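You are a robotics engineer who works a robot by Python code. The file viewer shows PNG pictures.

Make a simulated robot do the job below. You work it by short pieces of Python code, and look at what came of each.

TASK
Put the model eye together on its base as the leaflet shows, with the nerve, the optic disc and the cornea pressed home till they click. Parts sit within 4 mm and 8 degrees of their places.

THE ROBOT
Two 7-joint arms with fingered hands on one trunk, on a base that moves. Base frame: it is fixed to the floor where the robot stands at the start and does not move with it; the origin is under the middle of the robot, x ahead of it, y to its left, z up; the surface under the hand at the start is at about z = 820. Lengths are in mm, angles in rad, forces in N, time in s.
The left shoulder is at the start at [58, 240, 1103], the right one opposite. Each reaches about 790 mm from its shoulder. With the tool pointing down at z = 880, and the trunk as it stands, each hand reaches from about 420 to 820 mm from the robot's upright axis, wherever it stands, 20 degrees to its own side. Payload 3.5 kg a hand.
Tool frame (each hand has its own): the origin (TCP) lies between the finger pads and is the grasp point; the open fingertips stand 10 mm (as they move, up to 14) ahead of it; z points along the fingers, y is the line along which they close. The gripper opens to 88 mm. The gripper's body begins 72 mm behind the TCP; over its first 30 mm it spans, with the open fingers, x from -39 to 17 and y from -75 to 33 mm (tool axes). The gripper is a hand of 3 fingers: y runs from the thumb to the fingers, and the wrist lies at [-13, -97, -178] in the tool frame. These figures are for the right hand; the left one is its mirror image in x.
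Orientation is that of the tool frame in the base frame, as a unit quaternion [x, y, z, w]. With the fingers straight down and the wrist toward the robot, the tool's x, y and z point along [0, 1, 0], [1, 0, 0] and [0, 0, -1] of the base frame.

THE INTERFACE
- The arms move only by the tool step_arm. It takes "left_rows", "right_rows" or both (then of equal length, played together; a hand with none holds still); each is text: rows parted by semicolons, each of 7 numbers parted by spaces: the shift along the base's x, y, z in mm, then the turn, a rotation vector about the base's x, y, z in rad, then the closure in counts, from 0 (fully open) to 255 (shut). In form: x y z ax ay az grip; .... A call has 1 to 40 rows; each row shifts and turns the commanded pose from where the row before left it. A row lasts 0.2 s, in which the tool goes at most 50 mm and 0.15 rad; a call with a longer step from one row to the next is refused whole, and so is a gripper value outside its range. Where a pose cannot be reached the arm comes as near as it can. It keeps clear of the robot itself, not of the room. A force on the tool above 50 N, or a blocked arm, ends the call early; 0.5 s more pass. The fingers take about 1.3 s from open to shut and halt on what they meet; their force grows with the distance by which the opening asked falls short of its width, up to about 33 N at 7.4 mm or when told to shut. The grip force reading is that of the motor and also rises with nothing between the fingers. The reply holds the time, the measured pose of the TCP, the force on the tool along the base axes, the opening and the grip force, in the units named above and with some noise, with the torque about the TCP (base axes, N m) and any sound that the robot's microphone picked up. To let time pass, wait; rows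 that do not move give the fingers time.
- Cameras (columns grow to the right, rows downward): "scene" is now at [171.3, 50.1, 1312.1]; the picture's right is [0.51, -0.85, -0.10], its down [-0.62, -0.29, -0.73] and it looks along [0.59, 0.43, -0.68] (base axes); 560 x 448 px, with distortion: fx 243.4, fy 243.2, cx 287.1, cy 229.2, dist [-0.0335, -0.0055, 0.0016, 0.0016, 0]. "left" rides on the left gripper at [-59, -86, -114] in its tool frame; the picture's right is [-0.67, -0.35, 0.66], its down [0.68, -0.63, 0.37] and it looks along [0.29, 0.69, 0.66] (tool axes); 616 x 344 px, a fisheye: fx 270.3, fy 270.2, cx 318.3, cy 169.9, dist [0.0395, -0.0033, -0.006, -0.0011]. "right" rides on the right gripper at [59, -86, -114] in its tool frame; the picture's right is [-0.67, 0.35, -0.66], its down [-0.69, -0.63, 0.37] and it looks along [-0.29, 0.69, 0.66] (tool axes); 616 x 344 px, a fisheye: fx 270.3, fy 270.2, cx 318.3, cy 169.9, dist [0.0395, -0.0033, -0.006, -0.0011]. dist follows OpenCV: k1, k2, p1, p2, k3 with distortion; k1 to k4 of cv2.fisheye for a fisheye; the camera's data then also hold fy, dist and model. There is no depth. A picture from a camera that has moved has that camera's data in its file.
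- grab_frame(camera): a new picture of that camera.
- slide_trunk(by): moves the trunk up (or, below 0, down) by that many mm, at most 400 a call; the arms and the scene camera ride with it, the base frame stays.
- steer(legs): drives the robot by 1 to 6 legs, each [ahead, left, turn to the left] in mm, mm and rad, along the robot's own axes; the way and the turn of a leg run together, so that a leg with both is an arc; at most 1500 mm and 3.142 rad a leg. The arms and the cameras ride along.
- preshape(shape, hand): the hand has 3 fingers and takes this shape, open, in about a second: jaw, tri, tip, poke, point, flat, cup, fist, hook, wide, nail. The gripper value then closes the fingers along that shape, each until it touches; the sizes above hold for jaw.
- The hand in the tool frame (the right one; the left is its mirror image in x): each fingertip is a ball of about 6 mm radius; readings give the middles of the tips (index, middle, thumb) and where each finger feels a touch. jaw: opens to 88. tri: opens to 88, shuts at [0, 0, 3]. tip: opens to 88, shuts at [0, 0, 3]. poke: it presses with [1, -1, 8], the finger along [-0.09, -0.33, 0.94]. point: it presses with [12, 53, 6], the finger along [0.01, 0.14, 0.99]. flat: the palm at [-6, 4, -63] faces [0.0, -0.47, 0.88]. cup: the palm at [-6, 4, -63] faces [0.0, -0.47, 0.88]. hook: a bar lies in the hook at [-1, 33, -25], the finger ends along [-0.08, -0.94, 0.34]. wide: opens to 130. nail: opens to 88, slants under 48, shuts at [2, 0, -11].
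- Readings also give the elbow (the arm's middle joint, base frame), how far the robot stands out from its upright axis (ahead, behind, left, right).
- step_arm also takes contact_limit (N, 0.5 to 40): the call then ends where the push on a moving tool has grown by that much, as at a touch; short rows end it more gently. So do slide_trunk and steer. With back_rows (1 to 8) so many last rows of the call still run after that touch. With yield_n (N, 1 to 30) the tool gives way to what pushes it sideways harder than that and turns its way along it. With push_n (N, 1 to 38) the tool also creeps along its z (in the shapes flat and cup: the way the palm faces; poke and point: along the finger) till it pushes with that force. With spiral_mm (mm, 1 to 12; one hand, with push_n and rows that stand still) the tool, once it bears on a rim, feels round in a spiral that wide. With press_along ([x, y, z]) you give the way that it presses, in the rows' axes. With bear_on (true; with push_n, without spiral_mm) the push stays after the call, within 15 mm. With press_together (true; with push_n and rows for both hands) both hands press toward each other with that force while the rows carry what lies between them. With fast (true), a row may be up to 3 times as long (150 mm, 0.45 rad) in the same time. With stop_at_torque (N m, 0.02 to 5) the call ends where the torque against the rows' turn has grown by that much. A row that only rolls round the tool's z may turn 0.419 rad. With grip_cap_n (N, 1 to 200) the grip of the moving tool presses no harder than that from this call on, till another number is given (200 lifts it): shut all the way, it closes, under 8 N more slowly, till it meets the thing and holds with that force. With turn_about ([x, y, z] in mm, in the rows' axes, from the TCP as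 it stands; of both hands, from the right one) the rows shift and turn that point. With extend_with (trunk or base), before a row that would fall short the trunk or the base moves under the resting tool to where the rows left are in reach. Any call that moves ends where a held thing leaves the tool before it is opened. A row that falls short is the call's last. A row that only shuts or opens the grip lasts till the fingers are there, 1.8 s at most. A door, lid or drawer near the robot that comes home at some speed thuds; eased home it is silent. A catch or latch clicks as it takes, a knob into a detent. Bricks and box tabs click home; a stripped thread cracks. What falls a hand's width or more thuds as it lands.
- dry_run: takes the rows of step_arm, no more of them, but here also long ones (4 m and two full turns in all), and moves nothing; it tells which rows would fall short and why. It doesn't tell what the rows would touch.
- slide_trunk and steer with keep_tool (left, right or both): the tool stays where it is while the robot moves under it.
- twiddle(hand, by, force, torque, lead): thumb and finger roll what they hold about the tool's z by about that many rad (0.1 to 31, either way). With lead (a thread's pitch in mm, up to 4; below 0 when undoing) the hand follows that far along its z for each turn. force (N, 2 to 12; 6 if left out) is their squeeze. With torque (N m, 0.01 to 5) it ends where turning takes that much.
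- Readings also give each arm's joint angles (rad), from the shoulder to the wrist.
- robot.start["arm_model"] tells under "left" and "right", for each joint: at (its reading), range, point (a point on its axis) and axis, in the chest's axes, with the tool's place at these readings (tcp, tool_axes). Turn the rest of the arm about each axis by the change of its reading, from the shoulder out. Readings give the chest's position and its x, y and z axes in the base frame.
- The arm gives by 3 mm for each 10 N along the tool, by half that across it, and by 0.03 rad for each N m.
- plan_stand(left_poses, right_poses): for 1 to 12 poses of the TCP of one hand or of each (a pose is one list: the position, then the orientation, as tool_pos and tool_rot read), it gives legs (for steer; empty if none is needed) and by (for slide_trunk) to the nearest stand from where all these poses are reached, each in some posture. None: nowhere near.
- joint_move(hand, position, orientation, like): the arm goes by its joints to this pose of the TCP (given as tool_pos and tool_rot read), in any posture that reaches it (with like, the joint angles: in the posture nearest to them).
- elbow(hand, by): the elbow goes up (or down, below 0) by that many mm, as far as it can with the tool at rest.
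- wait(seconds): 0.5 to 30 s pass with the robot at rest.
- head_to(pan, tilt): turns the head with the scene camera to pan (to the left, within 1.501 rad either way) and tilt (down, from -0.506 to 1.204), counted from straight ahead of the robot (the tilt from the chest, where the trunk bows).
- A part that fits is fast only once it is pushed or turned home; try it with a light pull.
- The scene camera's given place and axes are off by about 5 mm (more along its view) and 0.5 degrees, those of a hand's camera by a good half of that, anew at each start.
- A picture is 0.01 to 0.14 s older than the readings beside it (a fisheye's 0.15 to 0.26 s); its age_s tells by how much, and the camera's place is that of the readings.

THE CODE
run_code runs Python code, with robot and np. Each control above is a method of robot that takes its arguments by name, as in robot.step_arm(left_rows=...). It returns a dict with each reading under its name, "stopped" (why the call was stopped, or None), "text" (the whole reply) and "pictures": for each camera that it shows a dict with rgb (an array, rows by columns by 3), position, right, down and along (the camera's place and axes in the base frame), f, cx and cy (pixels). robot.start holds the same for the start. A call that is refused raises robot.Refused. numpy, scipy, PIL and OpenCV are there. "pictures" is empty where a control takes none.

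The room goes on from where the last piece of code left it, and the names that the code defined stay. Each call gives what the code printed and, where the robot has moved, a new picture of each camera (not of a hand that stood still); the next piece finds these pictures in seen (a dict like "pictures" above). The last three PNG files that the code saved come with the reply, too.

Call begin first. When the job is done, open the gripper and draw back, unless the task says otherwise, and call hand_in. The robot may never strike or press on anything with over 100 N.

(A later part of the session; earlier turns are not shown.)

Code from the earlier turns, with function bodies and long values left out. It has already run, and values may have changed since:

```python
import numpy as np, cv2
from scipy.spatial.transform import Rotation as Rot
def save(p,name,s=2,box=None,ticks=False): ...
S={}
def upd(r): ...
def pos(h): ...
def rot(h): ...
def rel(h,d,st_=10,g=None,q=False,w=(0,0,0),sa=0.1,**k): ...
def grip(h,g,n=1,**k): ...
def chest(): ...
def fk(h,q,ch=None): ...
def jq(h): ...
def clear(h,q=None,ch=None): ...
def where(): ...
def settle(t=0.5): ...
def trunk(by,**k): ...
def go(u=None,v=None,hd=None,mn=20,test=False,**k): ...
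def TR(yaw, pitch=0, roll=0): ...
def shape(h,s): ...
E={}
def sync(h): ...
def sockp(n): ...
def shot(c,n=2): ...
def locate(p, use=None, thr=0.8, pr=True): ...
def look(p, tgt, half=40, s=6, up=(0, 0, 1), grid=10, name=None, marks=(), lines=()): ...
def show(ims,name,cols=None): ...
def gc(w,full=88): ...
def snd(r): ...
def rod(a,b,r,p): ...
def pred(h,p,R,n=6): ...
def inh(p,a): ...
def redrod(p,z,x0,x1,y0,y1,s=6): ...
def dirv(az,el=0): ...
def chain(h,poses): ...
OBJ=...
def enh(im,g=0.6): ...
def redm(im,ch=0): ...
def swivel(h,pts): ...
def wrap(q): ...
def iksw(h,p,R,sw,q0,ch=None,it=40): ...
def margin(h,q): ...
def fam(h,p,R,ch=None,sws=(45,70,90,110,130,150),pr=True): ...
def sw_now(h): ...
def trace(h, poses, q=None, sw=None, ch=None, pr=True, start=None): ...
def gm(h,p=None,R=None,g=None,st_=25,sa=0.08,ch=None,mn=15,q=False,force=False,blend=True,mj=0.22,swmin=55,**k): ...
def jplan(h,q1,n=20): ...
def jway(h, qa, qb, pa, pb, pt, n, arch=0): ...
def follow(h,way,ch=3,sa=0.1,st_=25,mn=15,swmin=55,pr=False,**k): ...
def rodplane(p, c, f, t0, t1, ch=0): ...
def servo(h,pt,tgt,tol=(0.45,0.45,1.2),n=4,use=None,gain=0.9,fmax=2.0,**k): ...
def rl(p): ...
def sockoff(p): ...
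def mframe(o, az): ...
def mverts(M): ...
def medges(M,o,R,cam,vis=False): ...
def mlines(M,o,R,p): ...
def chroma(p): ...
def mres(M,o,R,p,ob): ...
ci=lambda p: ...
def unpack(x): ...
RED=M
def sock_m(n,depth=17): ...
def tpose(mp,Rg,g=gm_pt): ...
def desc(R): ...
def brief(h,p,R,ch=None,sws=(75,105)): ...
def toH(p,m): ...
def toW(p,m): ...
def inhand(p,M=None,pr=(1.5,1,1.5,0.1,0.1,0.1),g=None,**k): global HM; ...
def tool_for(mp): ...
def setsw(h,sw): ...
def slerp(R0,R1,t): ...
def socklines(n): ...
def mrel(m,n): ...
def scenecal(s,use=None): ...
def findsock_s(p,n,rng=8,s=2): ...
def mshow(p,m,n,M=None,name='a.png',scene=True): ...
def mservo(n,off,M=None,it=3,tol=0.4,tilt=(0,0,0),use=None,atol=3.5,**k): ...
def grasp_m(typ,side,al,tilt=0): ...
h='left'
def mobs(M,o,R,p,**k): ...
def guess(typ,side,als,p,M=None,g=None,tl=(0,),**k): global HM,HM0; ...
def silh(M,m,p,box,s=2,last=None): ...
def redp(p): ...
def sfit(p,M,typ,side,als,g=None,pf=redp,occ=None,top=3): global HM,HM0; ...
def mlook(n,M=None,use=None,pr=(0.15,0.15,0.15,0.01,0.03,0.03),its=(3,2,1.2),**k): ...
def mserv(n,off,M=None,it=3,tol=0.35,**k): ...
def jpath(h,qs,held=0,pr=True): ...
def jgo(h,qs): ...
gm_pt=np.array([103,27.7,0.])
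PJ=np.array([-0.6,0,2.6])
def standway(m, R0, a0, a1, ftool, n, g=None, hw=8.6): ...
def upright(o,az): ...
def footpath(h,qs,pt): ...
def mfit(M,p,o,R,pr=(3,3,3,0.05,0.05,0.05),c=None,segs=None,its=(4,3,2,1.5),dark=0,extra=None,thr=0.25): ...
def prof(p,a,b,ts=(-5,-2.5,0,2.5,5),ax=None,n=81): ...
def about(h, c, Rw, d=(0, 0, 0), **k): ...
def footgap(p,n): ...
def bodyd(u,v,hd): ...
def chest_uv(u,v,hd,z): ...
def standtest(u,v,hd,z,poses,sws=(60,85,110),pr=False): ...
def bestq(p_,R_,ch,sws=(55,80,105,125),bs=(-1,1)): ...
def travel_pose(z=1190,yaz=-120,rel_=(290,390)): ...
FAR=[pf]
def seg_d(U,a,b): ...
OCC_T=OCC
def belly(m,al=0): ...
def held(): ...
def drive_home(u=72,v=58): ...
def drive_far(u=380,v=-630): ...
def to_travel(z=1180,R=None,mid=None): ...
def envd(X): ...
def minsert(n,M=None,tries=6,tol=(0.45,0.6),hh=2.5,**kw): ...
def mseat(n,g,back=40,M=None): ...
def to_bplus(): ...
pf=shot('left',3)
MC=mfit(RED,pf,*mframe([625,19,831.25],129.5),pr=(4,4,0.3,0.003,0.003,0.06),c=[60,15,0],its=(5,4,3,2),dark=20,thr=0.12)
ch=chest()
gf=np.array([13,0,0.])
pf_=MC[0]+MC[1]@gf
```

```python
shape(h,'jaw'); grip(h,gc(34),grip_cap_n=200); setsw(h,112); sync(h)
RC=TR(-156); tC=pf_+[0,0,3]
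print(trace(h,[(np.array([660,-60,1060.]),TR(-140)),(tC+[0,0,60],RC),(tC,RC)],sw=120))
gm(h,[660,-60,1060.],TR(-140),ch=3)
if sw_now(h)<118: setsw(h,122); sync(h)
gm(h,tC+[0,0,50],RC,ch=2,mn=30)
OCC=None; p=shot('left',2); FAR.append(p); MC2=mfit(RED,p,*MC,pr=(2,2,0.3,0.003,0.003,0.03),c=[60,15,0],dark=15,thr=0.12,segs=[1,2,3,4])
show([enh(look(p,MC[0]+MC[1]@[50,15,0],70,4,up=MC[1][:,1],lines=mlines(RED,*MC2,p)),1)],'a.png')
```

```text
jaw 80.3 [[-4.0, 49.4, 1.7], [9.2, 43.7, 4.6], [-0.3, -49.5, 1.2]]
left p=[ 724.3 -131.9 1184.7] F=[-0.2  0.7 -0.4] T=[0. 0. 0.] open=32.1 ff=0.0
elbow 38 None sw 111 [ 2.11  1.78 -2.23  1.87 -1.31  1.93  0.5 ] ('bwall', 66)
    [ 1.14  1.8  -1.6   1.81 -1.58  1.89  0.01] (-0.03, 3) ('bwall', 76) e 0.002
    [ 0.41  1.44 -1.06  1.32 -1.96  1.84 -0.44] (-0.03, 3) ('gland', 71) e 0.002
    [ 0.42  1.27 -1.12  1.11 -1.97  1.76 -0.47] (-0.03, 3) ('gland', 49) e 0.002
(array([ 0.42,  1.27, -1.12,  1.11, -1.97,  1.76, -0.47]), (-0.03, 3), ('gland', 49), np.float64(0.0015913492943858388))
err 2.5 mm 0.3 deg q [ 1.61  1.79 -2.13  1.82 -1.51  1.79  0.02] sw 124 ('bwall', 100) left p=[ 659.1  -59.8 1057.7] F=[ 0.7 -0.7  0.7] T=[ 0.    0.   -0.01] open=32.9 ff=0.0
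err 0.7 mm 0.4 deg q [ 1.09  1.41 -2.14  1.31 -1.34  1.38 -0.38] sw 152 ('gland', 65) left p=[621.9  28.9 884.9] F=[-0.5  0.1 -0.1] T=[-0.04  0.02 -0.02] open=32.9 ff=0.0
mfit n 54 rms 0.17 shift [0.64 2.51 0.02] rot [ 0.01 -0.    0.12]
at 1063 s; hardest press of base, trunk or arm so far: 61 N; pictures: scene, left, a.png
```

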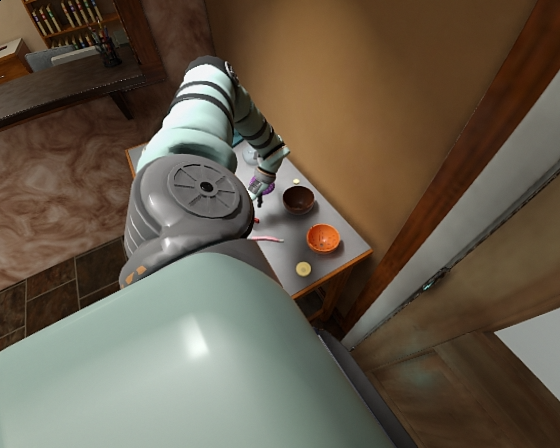

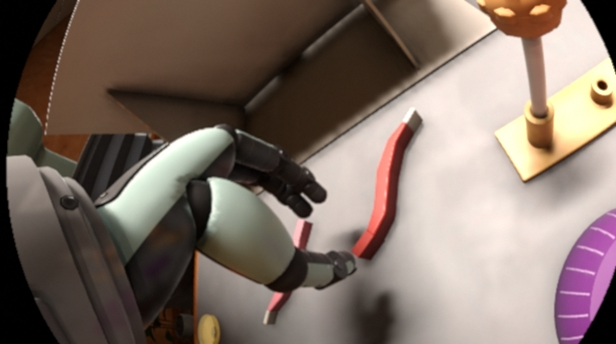

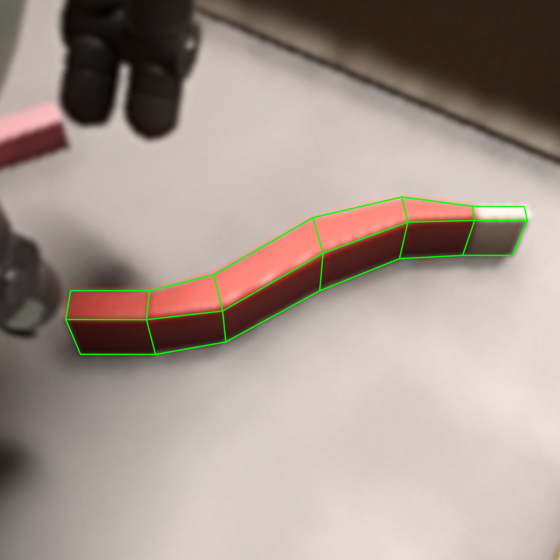

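```python
gf=np.array([15,0,0.]); tC=MC2[0]+MC2[1]@gf+[0,0,3]
gm(h,tC+[0,0,14],RC,st_=12,q=True,mn=30); settle(0.5); print(pos(h)-tC)
r=rel(h,tC+[0,0,0.8]-pos(h),st_=3,contact_limit=3)
grip(h,gc(14)); grip(h,255,n=2,grip_cap_n=10); print(S['left_touch'],S['left_fingertips'])
rel(h,[0,0,20],st_=5); p=shot('left',2); print(S['left_touch'])
OCC=OCC_T; m=sfit(p,RED,1,1,[-3,0,3],g=gf,occ=OCC); print(m[0],m[1])
show([enh(look(p,m[0]+m[1]@[50,15,0],70,4,up=MC[1][:,1],lines=mlines(RED,*m,p)),1)],'a.png')
```

```text
[-0.69 -0.94 14.33]
left p=[618.   30.6 834.7] F=[-0.2  0.1  0.4] T=[-0.01 -0.01 -0.01] open=32.9 ff=0.1
left p=[618.1  30.7 835. ] F=[ 0.8 -0.9 -0.1] T=[0.02 0.02 0.01] open=13.8 ff=0.0
left p=[617.9  31.2 833.6] F=[-0.1  0.  -0.5] T=[ 0.02  0.03 -0.04] open=4.7 ff=9.8
[[-4.6, 3.5, 2.7], [10.3, 3.7, 3.0], [-0.6, -5.1, 2.3]] [[-4.1, 6.8, 2.7], [10.3, 8.6, 3.2], [0.2, -8.7, 1.7]]
left p=[619.6  29.3 855. ] F=[-0.4 -0.1 -0.6] T=[-0.01  0.01 -0.01] open=4.7 ff=9.7
[[-5.2, 3.1, 2.8], [9.2, 4.8, 2.6], [0.2, -5.4, 1.5]]
sfit [-4.2  -3.6   2.31 -2.6  -0.31] -4394
[623.98  18.23 854.27] [[-0.37 -0.93  0.03]
 [ 0.93 -0.36  0.09]
 [-0.07  0.06  1.  ]]
at 1071 s; hardest press of base, trunk or arm so far: 61 N; pictures: scene, left, a.png
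```

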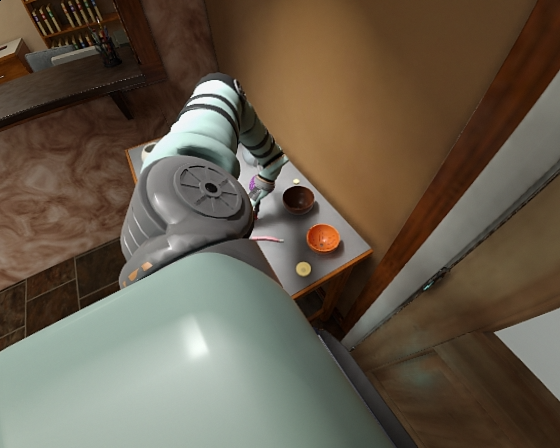

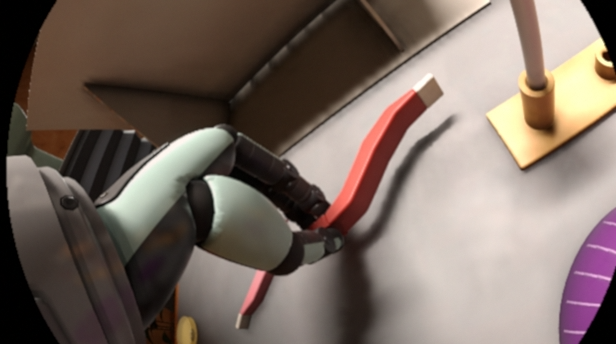

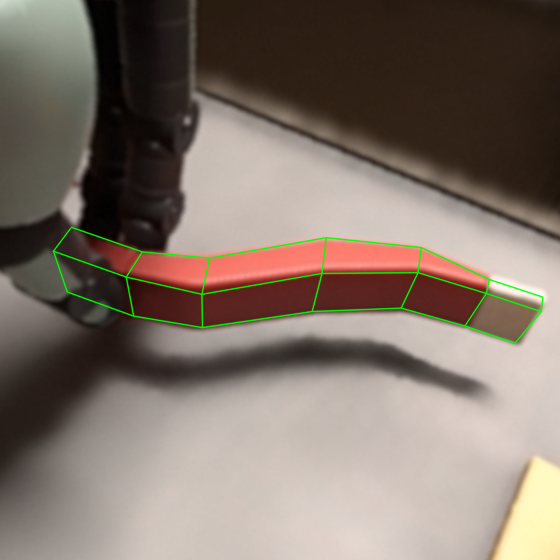

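```python
gm(h,[635,-50,890],q=True,ch=2); gm(h,[640,-100,920],q=True,ch=2); print(sw_now(h))
if sw_now(h)>135: setsw(h,128); sync(h)
to_travel(); held()
drive_home(); upd(robot.head_to(pan=0.5,tilt=0.7))
gm(h,[440,380,1180],TR(-140),q=True)
trunk(1122-S['chest position'][2]); sync(h); where()
```

```text
Traceback (most recent call last):
  File "code193", line 1, in <module>
    gm(h,[635,-50,890],q=True,ch=2); gm(h,[640,-100,920],q=True,ch=2); print(sw_now(h))
    ~~^^^^^^^^^^^^^^^^^^^^^^^^^^^^^
Exception: plan: (0.18, 3) ('gland', 80) e=0.000 q=[ 1.32  1.34 -2.39  1.58 -1.24  1.19 -0.12]
at 1071 s; hardest press of base, trunk or arm so far: 61 N; pictures: scene
```

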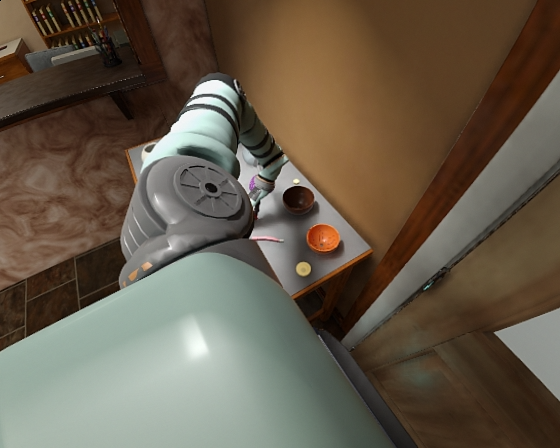

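```python
setsw(h,132); sync(h)
gm(h,[635,-50,890],q=True,ch=2); gm(h,[640,-100,920],q=True,ch=2); print(sw_now(h))
to_travel(); held()
drive_home(); upd(robot.head_to(pan=0.5,tilt=0.7))
gm(h,[440,380,1180],TR(-140),q=True)
trunk(1122-S['chest position'][2]); sync(h); where()
```

```text
elbow -30 None sw 134 [ 0.64  1.37 -1.51  1.21 -1.7   1.58 -0.39] ('gland', 49)
122.56274730776292
elbow -48 None sw 106 [ 0.27  1.59 -0.64  1.89 -1.77  1.93  0.25] ('bwall', 104)
err 3.1 mm 0.3 deg q [ 0.55  1.69 -0.43  1.84 -1.58  2.22  0.56] sw 93 ('bwall', 67) left p=[ 724.6 -130.9 1181.1] F=[ 0.2  0.1 -0.8] T=[-0.03  0.02  0.03] open=3.9 ff=10.2
touch [[-6.1, 3.1, 2.9], [9.2, 3.6, 2.3], [0.2, -5.4, 2.8]] open 3.9
way [  15.  -631.8    0. ] {'lbwall': 67, 'legs': 41}
at [  26.14 -631.76   -0.17]
way [26.14 58.   -0.17] {'col': 57, 'legs': 43}
at [31.75 56.02 -0.69]
way [31.75 56.02  0.5 ] {'col': 59}
way [72.   56.02  0.5 ] {'col': 19}
at [66.24 53.91  0.34]
touch [[-6.0, 2.1, 3.4], [9.1, 4.1, 2.7], [-0.2, -5.5, 2.0]] open 4.3
trunk None [81.3, 69.3, 1118.7] [0.1739, 0.0294, 0.9843] [-195.0, 259.0]
robot uv [66.05 53.94] hd 0.3 chest [81.3, 69.3, 1118.7] [0.1739, 0.0294, 0.9843] out [577.0, 246.0, 522.0, 341.0] trunk [-195.0, 259.0]
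left uv [ 493.91  307.86 1002.5 ] elb [ 352.56  515.01 1153.4 ] [ 1.47  1.25 -1.07  1.65 -1.68  2.31  0.55] {'ledge': 123, 'lwall': 354, 'bwall': 263, 'door': 748, 'leaf': 189, 'easel': 298, 'table': 253, 'sclera1': 216, 'sclera2': 204, 'vit': 269, 'cil': 322, 'gland': 254, 'eye': 260, 'm270': 230, 'm0': 279, 'chor': 451, 'ret': 589, 'm90': 228}
right uv [ 120.27 -255.24  396.5 ] elb [ -36.41 -206.34  861.9 ] [-0.48  0.09 -0.01  1.08  0.04  0.04 -0.02] {'ledge': 803, 'lwall': 1052, 'bwall': 690, 'door': 650, 'leaf': 239, 'easel': 250, 'table': 209, 'sclera1': 423, 'sclera2': 652, 'vit': 683, 'cil': 586, 'gland': 486, 'eye': 825, 'm270': 797, 'm0': 880, 'chor': 582, 'ret': 562, 'm90': 851}
at 1099 s; hardest press of base, trunk or arm so far: 61 N; pictures: scene, right, left
```

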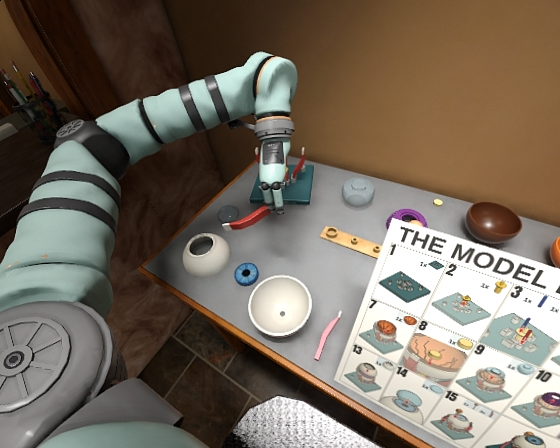

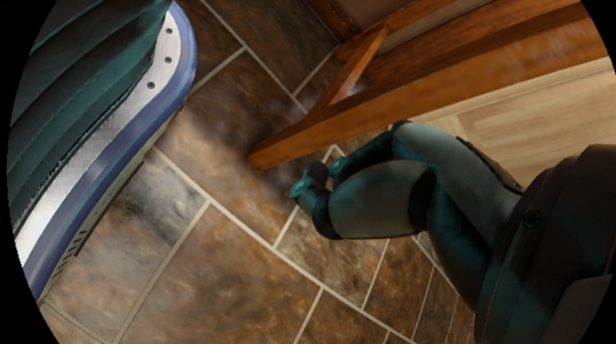

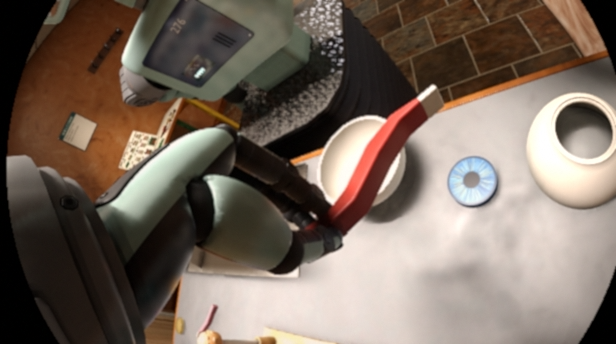

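```python
p=shot('left',2); m=sfit(p,RED,1,1,[-6,-3,0,3],g=gf,occ=OCC)
tL,RL=tool_for(mframe([514,295,831.25],95)); print(tL,desc(RL))
if sw_now(h)<110: setsw(h,115); sync(h)
print(trace(h,[(tL+[0,0,40],RL),(tL,RL)],pr=False))
gm(h,tL+[0,0,15],RL,ch=3)
r=rel(h,[0,0,-20],st_=2.5,contact_limit=2)
grip(h,gc(30),grip_cap_n=200); rel(h,[0,0,45],st_=10,q=True)
gm(h,[490,400,1020],TR(-100),q=True,ch=3); shape(h,'tip'); grip(h,gc(22)); print(jq(h),sw_now(h))
OCC=None; p=shot('left',2); MC=mfit(RED,p,*mframe([514,295,831.25],95),pr=(3,3,0.3,0.003,0.003,0.05),c=[60,15,0],dark=15); print(MC[0],MC[1][:,0])
show([enh(look(p,MC[0]+MC[1]@[50,15,0],70,4,up=MC[1][:,1],lines=mlines(RED,*MC,p)),1)],'a.png')
```

```text
sfit [-5.86 -0.02  3.07 -1.06  1.05] -3950
[512.91 308.03 834.82] y az -172 z az 98 el -84
elbow 90 None sw 114 [ 2.01  1.3  -1.83  1.67 -1.24  1.95  0.51] ('ledge', 186)
(array([ 1.68,  0.66, -1.74,  1.17, -1.68,  2.09,  0.04]), (0.7, 6), ('gland', 68), np.float64(0.0004079457526806857))
err 2.6 mm 0.1 deg q [ 1.81  0.65 -1.93  1.2  -1.46  1.98  0.05] sw 125 ('gland', 66) left p=[513.9 307.4 847.5] F=[-1.   0.4 -0.4] T=[ 0.   -0.01  0.02] open=4.3 ff=9.5
left p=[513.  306.3 833.3] F=[-0.8  0.4 -0.4] T=[ 0.   -0.02  0.04] open=4.4 ff=10.2 STOP:stopped in row 8 (left hand): the force on the tool changed by as much as was asked; the commanded pose now lies on the row's line, as far along as the tool got
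left p=[512.1 307.9 833.8] F=[-0.1  0.   0.5] T=[-0.02  0.02  0.  ] open=28.2 ff=0.1
err 3.9 mm 0.5 deg q [ 1.91  1.4  -1.69  1.56 -1.09  1.66  1.12] sw 108 ('ledge', 159) left p=[ 491.4  403.6 1020.7] F=[0.  0.2 0.3] T=[-0.01  0.01  0.01] open=28.3 ff=0.1
tip 78.9 [[0.4, 45.3, 3.2], [7.8, -4.3, -36.1], [-1.8, -49.3, 2.3]]
left p=[ 491.2  403.7 1020.8] F=[1.  0.1 0. ] T=[ 0.   -0.03  0.02] open=21.1 ff=0.1
[ 1.91  1.4  -1.69  1.56 -1.09  1.67  1.12] 108.04505410013671
mfit n 91 rms 0.58 shift [-0.21  0.59 -0.02] rot [0.06 0.02 1.21]
[514.67 295.18 831.23] [-0.11  0.99 -0.  ]
at 1120 s; hardest press of base, trunk or arm so far: 61 N; pictures: scene, left, a.png
```

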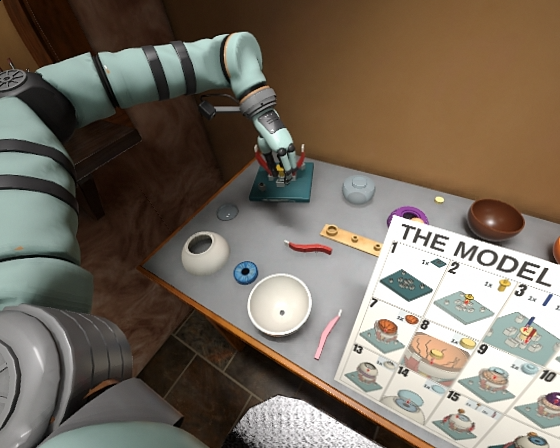

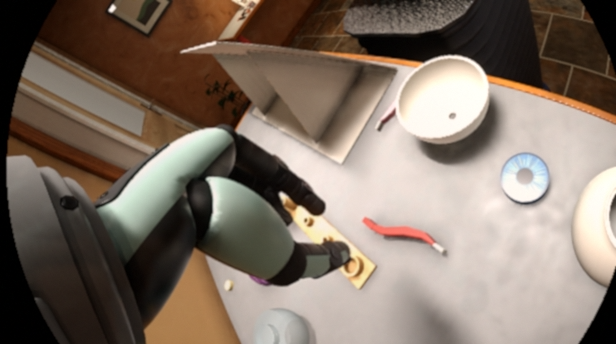

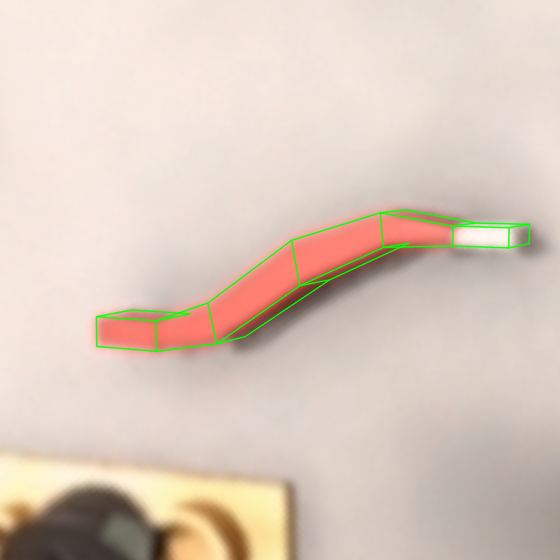

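```python
RgN=grasp_m(-1,1,33); tN,RN=tpose(MC,RgN,gm_pt); brief(h,tN,RN,sws=(90,))
qe,e=iksw(h,tN+[50,10,170],RN,95,[0.74,1.71,-0.62,2.02,2.2,-0.62,0.68]); print(qe,e)
qs=[[1.6,1.35,-1.3,1.75,0.0,0.2,1.0],[1.3,1.45,-1.0,1.8,1.0,-0.55,0.9],qe]; w=jpath(h,qs,pr=False); print(w); assert w[1]>30
jgo(h,qs)
gm(h,tN+[0,0,60],RN,ch=3); gm(h,tN-RN[:,2]*18,RN,st_=12)
p=shot('left',2); m=mfit(RED,p,*MC,pr=(2,2,0.3,0.003,0.003,0.03),c=[60,15,0],dark=15,segs=[0,1,2,3])
pp=m[0]+m[1]@gm_pt; print('pinch point in tool',p['tR'].T@(pp-p['tp']))
show([enh(look(p,m[0]+m[1]@[80,20,0],55,5,lines=mlines(RED,*m,p)),0.8)],'a.png')
```

```text
y az 6 z az -84 el -57
    b-1 sw90 [ 0.38  1.36 -0.5   2.03  1.42 -0.64  0.97] m 0.48 ('ledge', 36)
    b+1 sw90 [ 0.38  1.36 -0.5   2.03 -2.05  0.64 -2.5 ] m 0.48 ('ledge', 36)
[ 1.02  1.62 -0.77  1.97  1.96 -0.82  0.97] 3.766844660252804e-05
('ledge', 66)
left p=[ 651.1  304.5 1123.1] F=[ 0.   0.2 -0.4] T=[ 0.    0.   -0.03] open=21.2 ff=0.0
[1.627, 1.365, -1.314, 1.775, -0.024, 0.18, 1.045] [249.4, 573.8, 1177.3]
left p=[ 655.3  446.1 1061.4] F=[-0.1  0.3 -0.5] T=[ 0.02  0.03 -0.01] open=21.2 ff=0.1
[1.302, 1.456, -0.984, 1.812, 1.005, -0.564, 0.904] [210.4, 592.2, 1145.0]
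left p=[530.1 406.5 995.8] F=[ 0.  -0.5  1. ] T=[ 0.02 -0.01  0.01] open=21.2 ff=0.0
[1.059, 1.627, -0.806, 1.977, 1.948, -0.82, 0.993] [155.6, 608.9, 1150.1]
err 3.0 mm 0.3 deg q [ 0.76  1.65 -0.89  2.14  1.48 -0.45  1.08] sw 106 ('ledge', 52) left p=[474.9 395.4 895.7] F=[0.4 0.6 0.3] T=[ 0.03 -0.02  0.01] open=21.2 ff=0.0
err 1.2 mm 0.3 deg q [ 0.68  1.58 -0.92  2.06  1.4  -0.37  1.01] sw 106 ('ledge', 40) left p=[473.7 406.  847.6] F=[ 0.   0.4 -0.6] T=[ 0.04 -0.04 -0.01] open=21.2 ff=0.1
mfit n 62 rms 0.13 shift [ 2.52  0.47 -0.13] rot [-0.01 -0.04  0.2 ]
pinch point in tool [ 1.54  0.8  19.19]
at 1130 s; hardest press of base, trunk or arm so far: 61 N; pictures: scene, left, a.png
```

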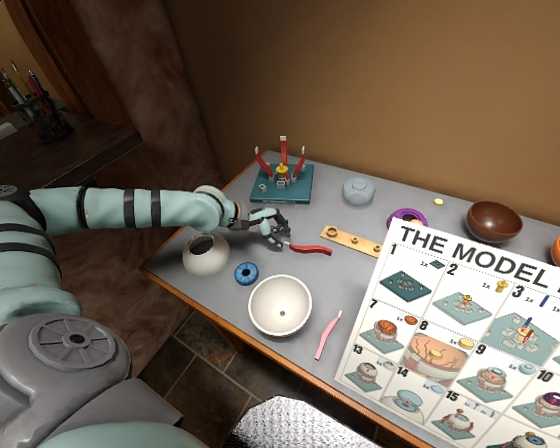

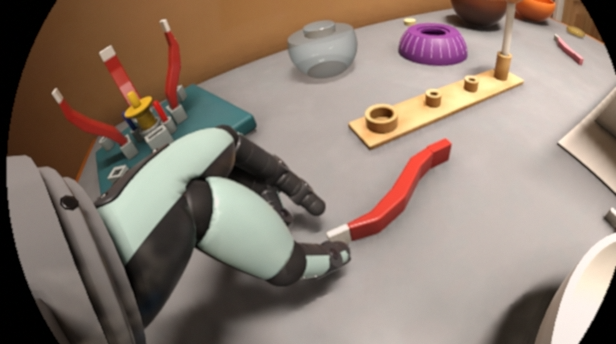

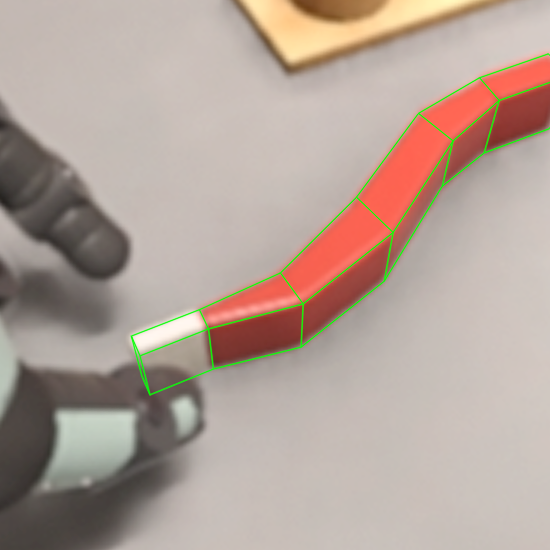

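```python
d=pp+[0,0,0.8]-inh(p,PJ); r=rel(h,d,st_=3,contact_limit=3)
p=shot('left',2); m=mfit(RED,p,*m,pr=(1,1,0.3,0.003,0.003,0.02),c=[60,15,0],dark=15,segs=[0,1,2,3]); g_=m[1].T@(inh(p,PJ)-m[0]); print('pinch on muscle',g_)
grip(h,255,n=2,grip_cap_n=3); grip(h,255,n=2,grip_cap_n=6); print(S['left_touch'],S['left_fingertips'])
HM=toH(p,m); gC=np.array([g_[0],27.7,g_[2]]); HM=HM0=(PJ-HM[1]@gC,HM[1]); OCC=OCC_T
gm(h,pos(h)+[15,0,40],st_=8,q=True); gm(h,[520,420,980.],q=True)
p=shot('left',2); m=sfit(p,RED,-1,1,range(30,80,3),g=gC,occ=OCC)
if sw_now(h)<105: setsw(h,110); sync(h)
pb=tool_for(upright([580,470,900],209.7)); print(pb[0],desc(pb[1]),trace(h,[pb],pr=False))
gm(h,*pb,ch=3)
p=shot('left',2); m=sfit(p,RED,-1,1,range(30,80,3),g=gC,occ=OCC); m=inhand(p,pr=(0.3,0.3,0.5,0.03,0.03,0.03),g=gC,its=(2,1.2),dark=15); print(m[0],m[1][:,0])
show([enh(look(p,m[0]+m[1]@[60,20,0],55,5,lines=mlines(RED,*m,p)),0.8)],'a.png')
```

```text
left p=[474.3 400.  834.8] F=[-0.2  0.3 -0.7] T=[-0.01  0.   -0.01] open=21.2 ff=0.1
mfit n 62 rms 0.14 shift [-0.44  0.47 -0.09] rot [-0.01 -0.03 -0.05]
pinch on muscle [104.32  27.49   1.71]
left p=[474.3 400.2 834.8] F=[ 0.  -0.4 -0.1] T=[0.01 0.02 0.02] open=0.4 ff=3.4
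left p=[474.3 400.2 834.8] F=[ 0.8  0.1 -0.5] T=[-0.01  0.    0.01] open=0.0 ff=5.4
[[-1.2, 2.1, 4.7], None, [0.4, -1.8, 3.7]] [[-1.5, 6.4, 3.8], [6.7, -3.2, -47.1], [0.5, -6.1, 3.2]]
sfit [49.93  0.56  6.44  0.8  -1.21] -2856
elbow 49 None sw 109 [ 1.58  1.71 -1.57  1.99  2.05 -0.51  0.71] ('ledge', 107)
[ 556.57  454.65 1007.48] y az 30 z az 113 el -50 (array([ 1.84,  1.06, -1.63,  1.8 ,  1.78, -2.32,  2.08]), (0.47, 4), ('leaf', 110), np.float64(0.0007143678577679744))
err 4.1 mm 0.2 deg q [ 2.11  1.04 -1.96  1.8   1.78 -2.04  2.  ] sw 124 ('leaf', 114) left p=[ 558.9  457.9 1008.4] F=[ 0.  -0.5 -0.3] T=[ 0.01 -0.01  0.03] open=0.0 ff=6.2
sfit [48.59 -0.74  4.63  0.41  0.36] -2643
mfit n 73 rms 0.27 shift [-0.08  0.25 -0.36] rot [-2.88  0.31 -0.29]
   foot in tool [-70.65  18.38  83.21] rot vs grasp [-2.13  0.42 -4.92] pinch [104.81  27.42   2.42]
[585.26 471.72 902.28] [-0.04  0.02  1.  ]
at 1148 s; hardest press of base, trunk or arm so far: 61 N; pictures: scene, left, a.png
```

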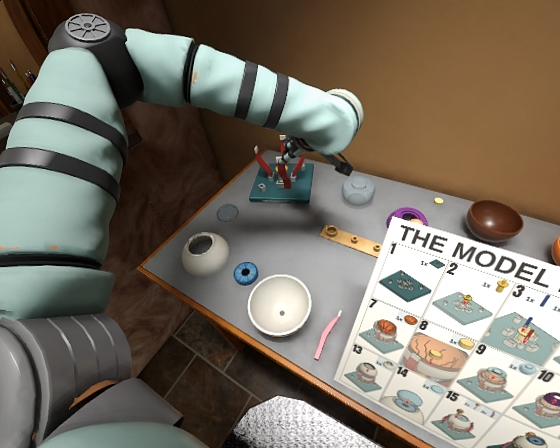

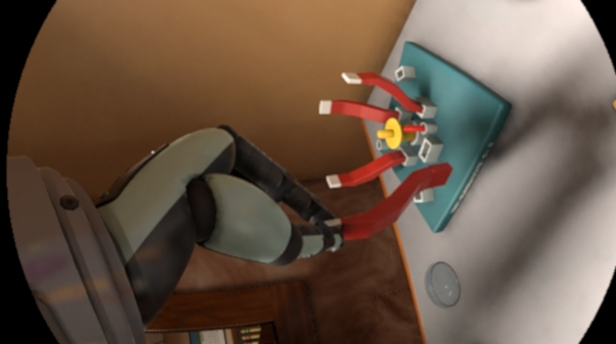

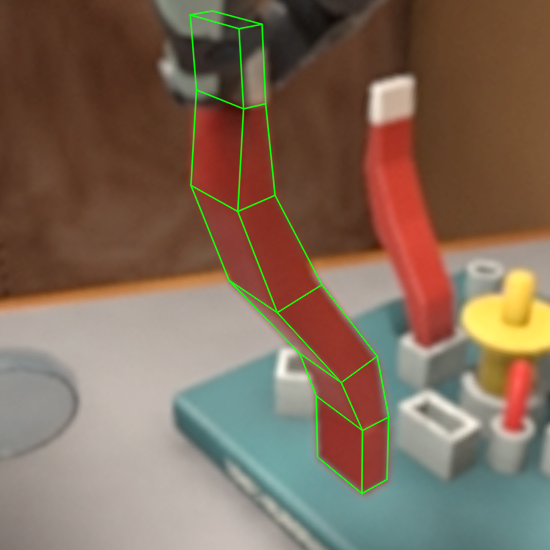

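```python
o_,R_=sock_m('m180',0); pd0=tool_for((o_+R_@[30,15,0],R_)); pd=tool_for((o_+R_@[12,2,0],R_))
print(trace(h,[pd0,pd],pr=False))
gm(h,*pd0,q=True); gm(h,*pd,st_=10)
kw=dict(g=gC,pr=(0.15,0.15,0.15,0.02,0.04,0.04),its=(4,2.5,1.2))
ok=minsert('m180',tries=7,**kw); print(ok)
p=locate(shot('left',2),pr=False); m=inhand(p,segs=[1,2,3,4],dark=20,**kw); print(mrel(m,'m180')); mshow(p,m,'m180')
```

```text
(array([ 1.95,  1.  , -1.95,  1.48,  1.59, -1.82,  1.7 ]), (0.6, 3), ('m270', 107), np.float64(0.0015251354004276868))
err 2.2 mm 0.2 deg q [ 1.94  1.   -1.93  1.48  1.59 -1.83  1.7 ] sw 123 ('m270', 110) left p=[608.6 526.  977.9] F=[ 0.3 -0.4 -1. ] T=[ 0.    0.03 -0.01] open=0.0 ff=6.2
mfit n 52 rms 0.49 shift [ 0.02  0.05 -0.03] rot [ 0.38 -0.    0.6 ]
   foot in tool [-70.36  19.44  83.17] rot vs grasp [-1.75  0.42 -4.33] pinch [104.79  27.37   2.45]
>> foot (h,o,t) [13.18 -0.25 -1.43] tilt [0.24 0.15 0.62] F [-0.14 -0.05  0.23]
mfit n 52 rms 0.33 shift [ 0.03  0.01 -0.02] rot [-0.93  0.07 -0.47]
   foot in tool [-70.83  18.56  82.92] rot vs grasp [-2.68  0.51 -4.8 ] pinch [104.76  27.35   2.46]
>> foot (h,o,t) [2.38 1.3  0.18] tilt [-0.72  0.14  0.15] F [-0.35 -0.22 -0.51]
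mfit n 52 rms 0.23 shift [-0.    0.06 -0.03] rot [ 0.85 -0.55 -2.13]
   foot in tool [-70.03  14.57  84.45] rot vs grasp [-1.86 -0.13 -6.92] pinch [104.78  27.32   2.5 ]
>> foot (h,o,t) [ 1.45  3.84 -1.35] tilt [ 0.16 -0.37 -2.06] F [ 0.24 -0.1  -0.34]
mfit n 52 rms 0.33 shift [ 0.04 -0.01 -0.01] rot [-0.7   0.55 -0.97]
   foot in tool [-71.12  12.75  83.76] rot vs grasp [-2.53  0.45 -7.89] pinch [104.74  27.32   2.5 ]
>> foot (h,o,t) [1.86 1.2  2.19] tilt [-0.45  0.13 -2.93] F [ 0.15  0.01 -0.17]
mfit n 52 rms 0.52 shift [ 0.02  0.03 -0.03] rot [ 0.42 -0.42  0.4 ]
   foot in tool [-70.32  13.5   84.3 ] rot vs grasp [-2.14  0.01 -7.49] pinch [104.72  27.29   2.53]
>> foot (h,o,t) [ 2.25 -0.72 -0.96] tilt [-0.17 -0.22 -2.6 ] F [ 0.39 -0.22 -0.37]
left p=[616.9 526.8 969.2] F=[0.  0.  0.6] T=[-0.01  0.   -0.01] open=0.0 ff=6.1 STOP:stopped in row 3 (left hand): the force on the tool changed by as much as was asked; the commanded pose now lies on the row's line, as far along as the tool got
F [-0.19 -0.06  0.62]
mfit n 52 rms 0.22 shift [ 0.01 -0.05  0.03] rot [-0.95  2.19 -2.  ]
   foot in tool [-73.81   9.63  81.74] rot vs grasp [-2.94  2.22 -9.53] pinch [104.7   27.34   2.51]
>> foot (h,o,t) [3.83 3.42 4.79] tilt [-1.01  1.92 -4.61] F [ 0.31  0.21 -0.2 ]
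mfit n 52 rms 0.52 shift [ 0.02 -0.04  0.02] rot [-1.04 -0.35 -0.13]
   foot in tool [-73.73   9.46  81.83] rot vs grasp [-4.01  1.96 -9.63] pinch [104.69  27.37   2.49]
>> foot (h,o,t) [ 3.38  0.57 -0.73] tilt [-2.09  1.63 -4.76] F [-0.18 -0.24 -0.53]
left p=[616.9 533.1 964.6] F=[-0.1 -0.7 -0.3] T=[ 0.    0.03 -0.02] open=0.0 ff=6.1
F [-0.12 -0.16 -0.08]
True
mfit n 33 rms 0.11 shift [-0.01 -0.03  0.02] rot [-0.24  0.21 -0.42]
   foot in tool [-74.13   8.67  81.57] rot vs grasp [ -4.24   2.17 -10.06] pinch [104.7   27.4    2.47]
(array([-3.88,  0.62,  0.6 ]), array([-2.29,  1.81, -5.14]))
scenecal ['m270', 'p2'] [-2.91 -1.88] 0.12
at 1167 s; hardest press of base, trunk or arm so far: 61 N; pictures: scene, left, a.png
```

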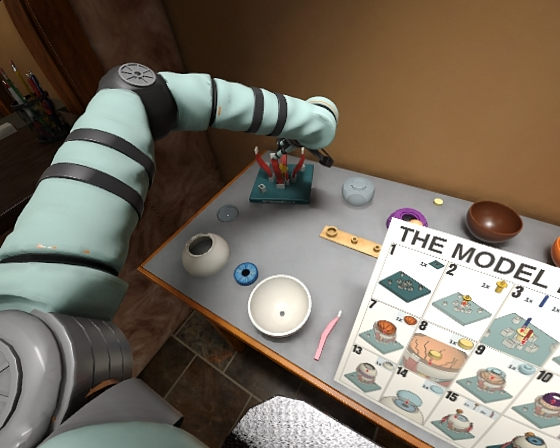

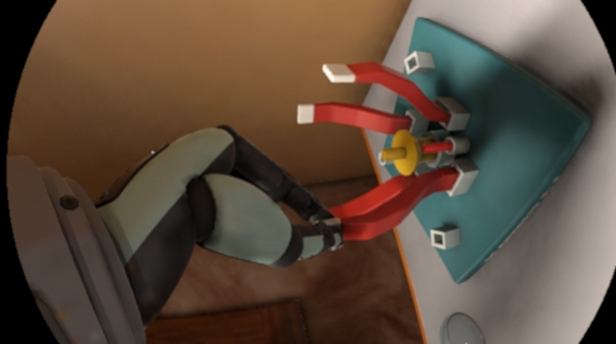

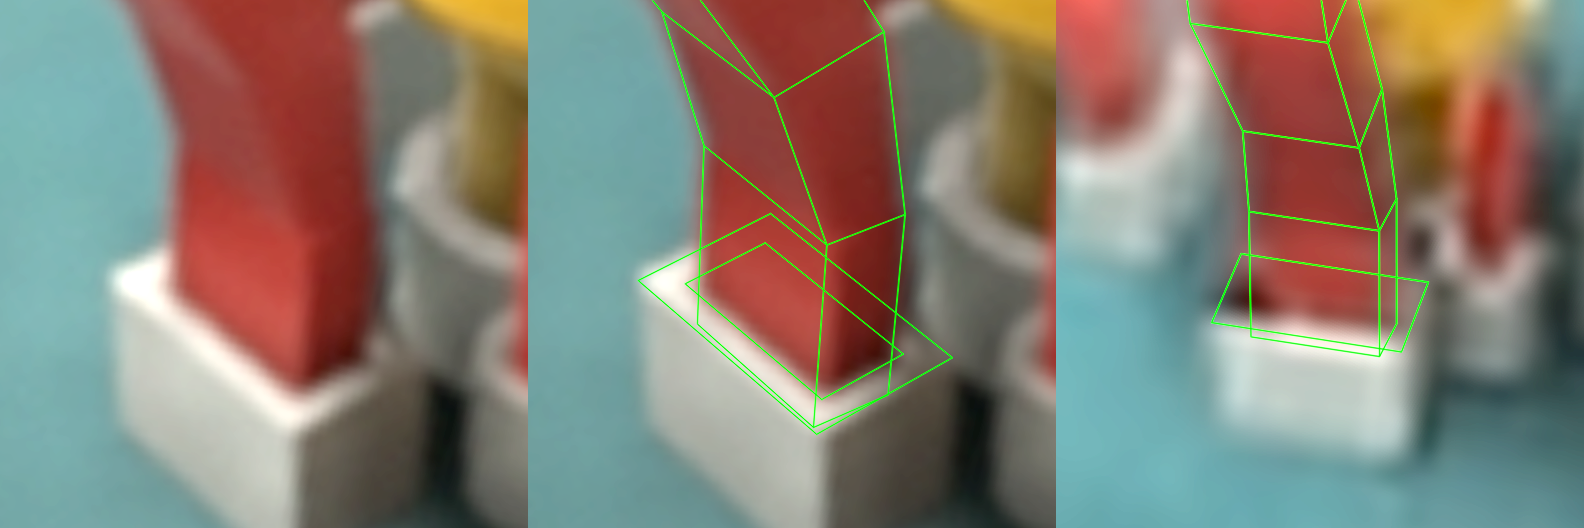

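```python
about(h,m[0],Rot.from_rotvec(R_@np.radians([1.5,-1.3,4.0])).as_matrix(),[0,0,-1])
print(mseat('m180',[104.7,27.4,2.4]))
```

```text
left p=[613.1 523.5 949.5] F=[ 0.  -0.7  1. ] T=[ 0.01 -0.02  0.04] open=0.0 ff=5.7 STOP:stopped in row 8 (left hand): the force on the tool changed by as much as was asked; the commanded pose now lies on the row's line, as far along as the tool got
locate: none
pinch [87.9  26.79  3.4 ] depth 16.79979914942153 [-0.59, -0.15, 1.33]
left p=[611.1 524.8 949.4] F=[ 0.  -0.3 -0.4] T=[-0.04 -0.03 -0.04] open=13.0 ff=0.1
left p=[611.1 524.7 949.4] F=[0.  0.4 0.1] T=[-0.04  0.01  0.03] open=24.3 ff=0.1
locate ['p1'] shift [-0.98  0.88  0.33] [0.04 0.03 0.05] rms px 0.13
scenecal ['m270', 'p2'] [-2.85 -1.94] 0.12
True
at 1178 s; hardest press of base, trunk or arm so far: 61 N; pictures: scene, left, a.png
```

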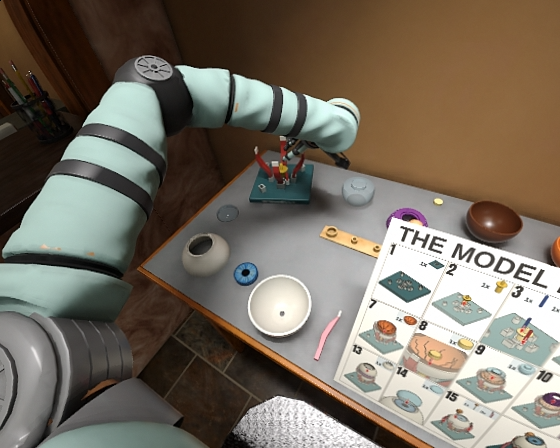

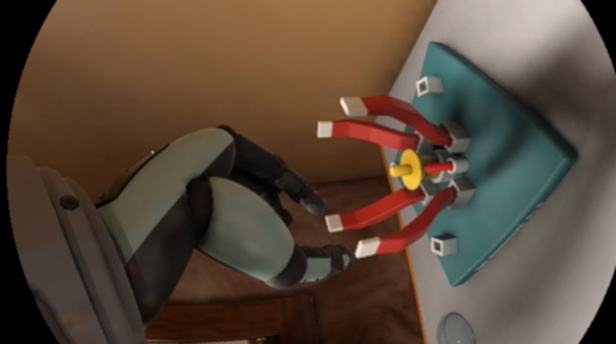

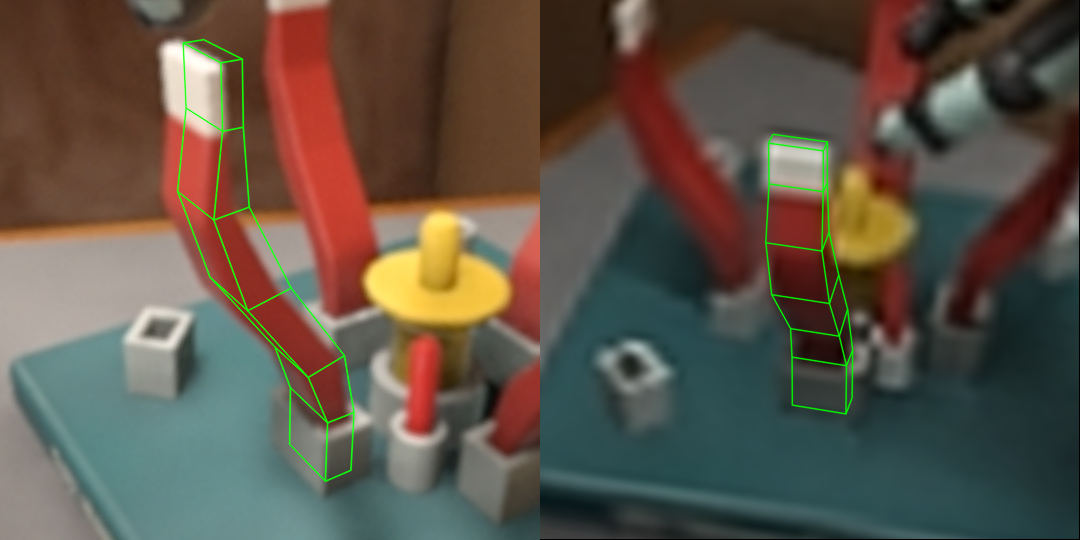

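```python
OBJ['m180']=(list(sockp('m180')[:2]+30*dirv(209.7)[:2]),12,955)
gm(h,pos(h)+[-20,-10,50],q=True)
gm(h,[560,450,1060],TR(-15),ch=3)
if sw_now(h)>105: setsw(h,100); sync(h)
pb_=locate(shot('left',3)); save(pb_,'b.png',2)
for pp_,R_ in(([430,330,1000],TR(-60)),([400,330,980],TR(-80)),([332,300,880],TR(-80)),([332,300,880],TR(-100))):
    print(pp_,end=' '); brief(h,pp_,R_,sws=(80,100))
```

```text
Traceback (most recent call last):
  File "code200", line 3, in <module>
    gm(h,[560,450,1060],TR(-15),ch=3)
    ~~^^^^^^^^^^^^^^^^^^^^^^^^^^^^^^^
Exception: plan: (0.18, 3) ('leaf', 154) e=0.001 q=[ 2.51  1.43 -2.39  1.74  2.3  -0.75  0.23]
at 1179 s; hardest press of base, trunk or arm so far: 61 N; pictures: scene, left
```

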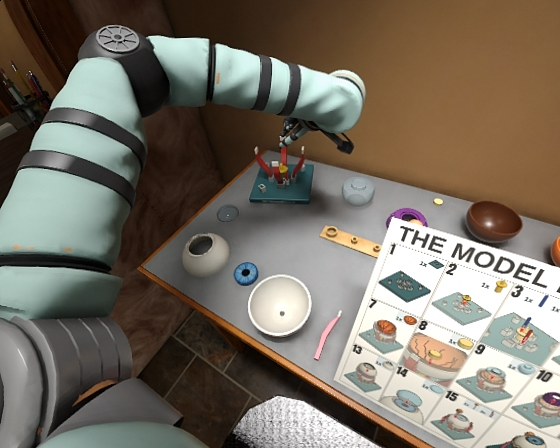

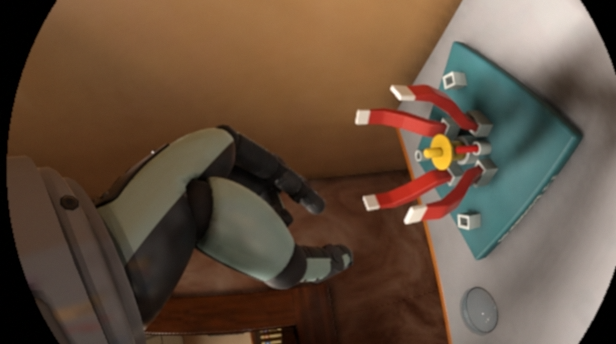

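```python
_gm0=gm
def gm(h,p=None,R=None,**k):
    try: return _gm0(h,p,R,**k)
    except Exception as e:
        if not str(e).startswith('plan:'): raise
        s0=sw_now(h); p_=E[h][0] if p is None else np.array(p,float); R_=E[h][1] if R is None else R; a,B,_=fk(h,jq(h)); best=None
        for sw in range(70,140,8):
            q=jq(h); ok=True; c0=min(clear(h).values())
            for s in np.linspace(s0,sw,5)[1:]:
                q,e_=iksw(h,a,B,s,q)
                if e_>0.01 or min(clear(h,q).values())<min(25,c0-3): ok=False; break
            if not ok: continue
            qq,mm,cc,e_=trace(h,[(p_,R_)],q=q,sw=sw,pr=False); sc=min(mm[0]*130,cc[1],55)-0.15*abs(sw-s0)
            if e_<0.01 and mm[0]>0.25 and cc[1]>k.get('mn',15) and (best is None or sc>best[0]): best=(sc,sw)
        if best is None: raise
        setsw(h,best[1]); return _gm0(h,p_,R_,**k)
gm(h,[560,450,1060],TR(-15),ch=3)
pb_=locate(shot('left',3)); save(pb_,'b.png',2)
for pp_,R_ in(([430,330,1000],TR(-60)),([400,330,980],TR(-80)),([332,300,880],TR(-80)),([332,300,880],TR(-100))):
    print(pp_,end=' '); brief(h,pp_,R_,sws=(80,100))
```

```text
elbow -39 None sw 111 [ 1.89  1.01 -1.65  1.55  1.7  -2.25  1.89] ('gland', 148)
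err 1.3 mm 0.1 deg q [ 1.6   1.52 -1.14  1.76  2.04 -1.26  0.58] sw 93 ('ledge', 117) left p=[ 560.6  450.5 1059. ] F=[-0.4 -0.6 -0.2] T=[0.01 0.01 0.  ] open=24.7 ff=0.1
locate: none
[430, 330, 1000] y az -60 z az 0 el -90
    b-1 sw80 [ 0.93  1.42 -0.43  2.19  2.24 -1.4   0.16] m 0.32 ('ledge', 55)
    b+1 sw80 [ 0.93  1.42 -0.43  2.19 -1.7   1.4   2.5 ] m 0.32 ('ledge', 55)
[400, 330, 980] y az -80 z az 0 el -90
    b-1 sw80 [ 0.86  1.41 -0.42  2.18  2.44 -1.5  -0.2 ] m 0.34 ('ledge', 51)
    b+1 sw80 [ 0.86  1.41 -0.42  2.18 -1.57  1.5   2.07] m 0.34 ('ledge', 51)
[332, 300, 880] y az -80 z az 0 el -90
[332, 300, 880] y az -100 z az 0 el -90
    b-1 sw80 [ 0.63  1.29 -0.52  2.33  2.27 -1.48 -0.48] m 0.18 ('ledge', 51)
    b-1 sw100 [ 1.09  1.52 -1.1   2.35  2.29 -1.1  -0.74] m 0.16 ('ledge', 61)
    b+1 sw80 [ 0.63  1.29 -0.52  2.33 -1.73  1.48  1.8 ] m 0.18 ('ledge', 51)
    b+1 sw100 [ 1.09  1.52 -1.11  2.35 -1.44  1.09  1.81] m 0.16 ('ledge', 61)
at 1185 s; hardest press of base, trunk or arm so far: 61 N; pictures: scene, left, b.png
```

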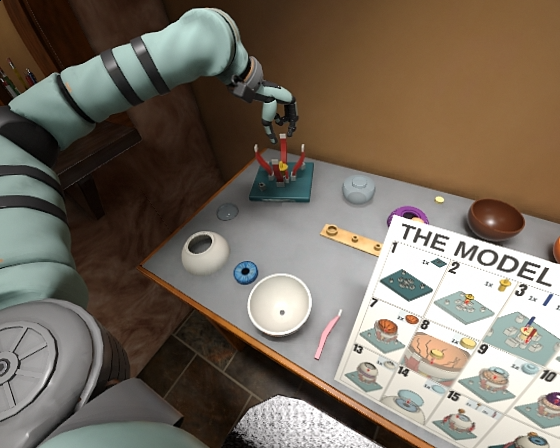

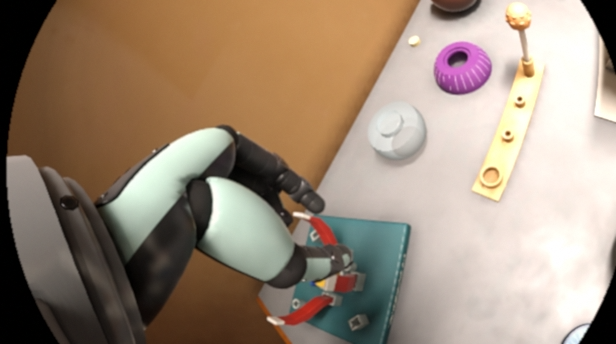

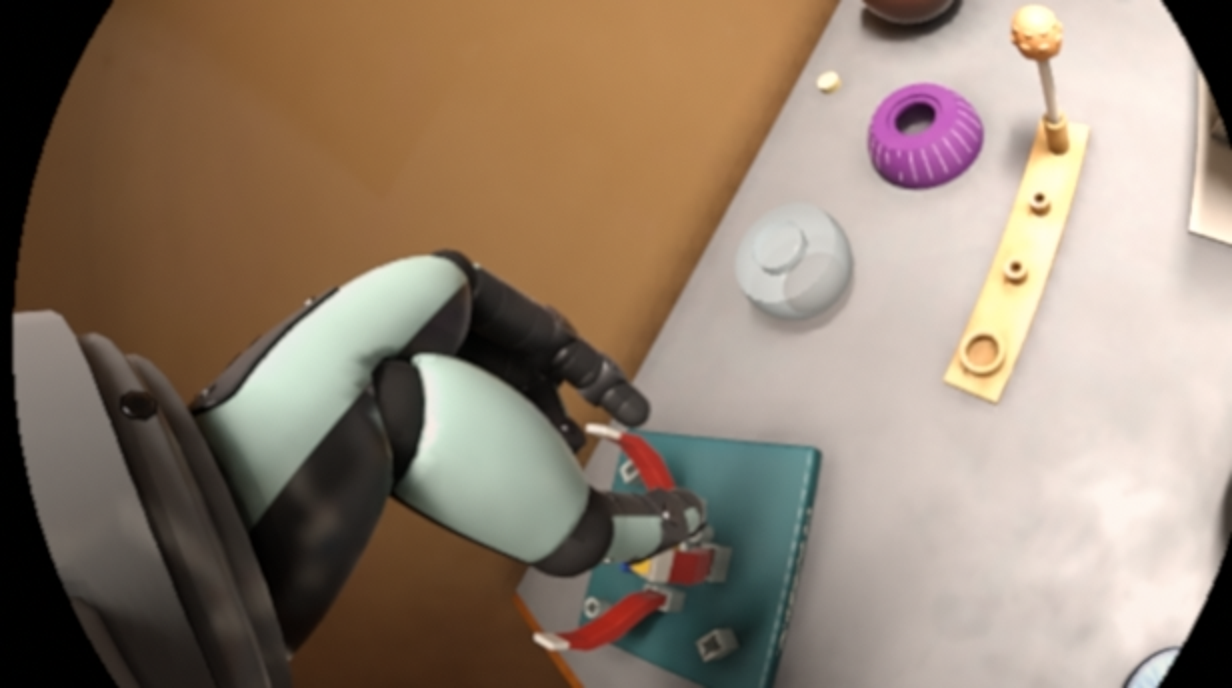

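```python
go(u=-95); sync(h)
shape(h,'wide'); print(S['left_fingertips'])
gm(h,[332,300,1000],TR(-40),ch=3); V1=shot('left',3)
gm(h,[332,300,930],TR(-40),ch=3); V2=shot('left',3)
show([save(V1,None,2,ticks=True),save(V2,None,2,ticks=True)],'a.png',cols=1)
```

```text
way [-95.    53.94   0.34] {'col': 25}
at [-91.74  54.92   0.57]
wide 127.1 [[-5.0, 68.6, -12.1], [9.8, 65.9, -8.7], [1.0, -69.2, -10.9]]
[[-5.0, 68.6, -12.1], [9.8, 65.9, -8.7], [1.0, -69.2, -10.9]]
err 0.9 mm 0.3 deg q [ 1.48  1.49 -1.1   2.14  1.96 -1.08  0.46] sw 96 ('ledge', 103) left p=[332.8 300.4 999.7] F=[-0.4 -0.2 -0.2] T=[ 0.01  0.   -0.01] open=128.8 ff=0.2
err 2.4 mm 0.3 deg q [ 1.32  1.44 -1.14  2.15  1.72 -0.94  0.47] sw 97 ('ledge', 85) left p=[334.2 299.  929.6] F=[ 0.  -0.3 -0.1] T=[-0.02 -0.03 -0.03] open=128.8 ff=0.0
at 1193 s; hardest press of base, trunk or arm so far: 61 N; pictures: scene, right, left, a.png
```

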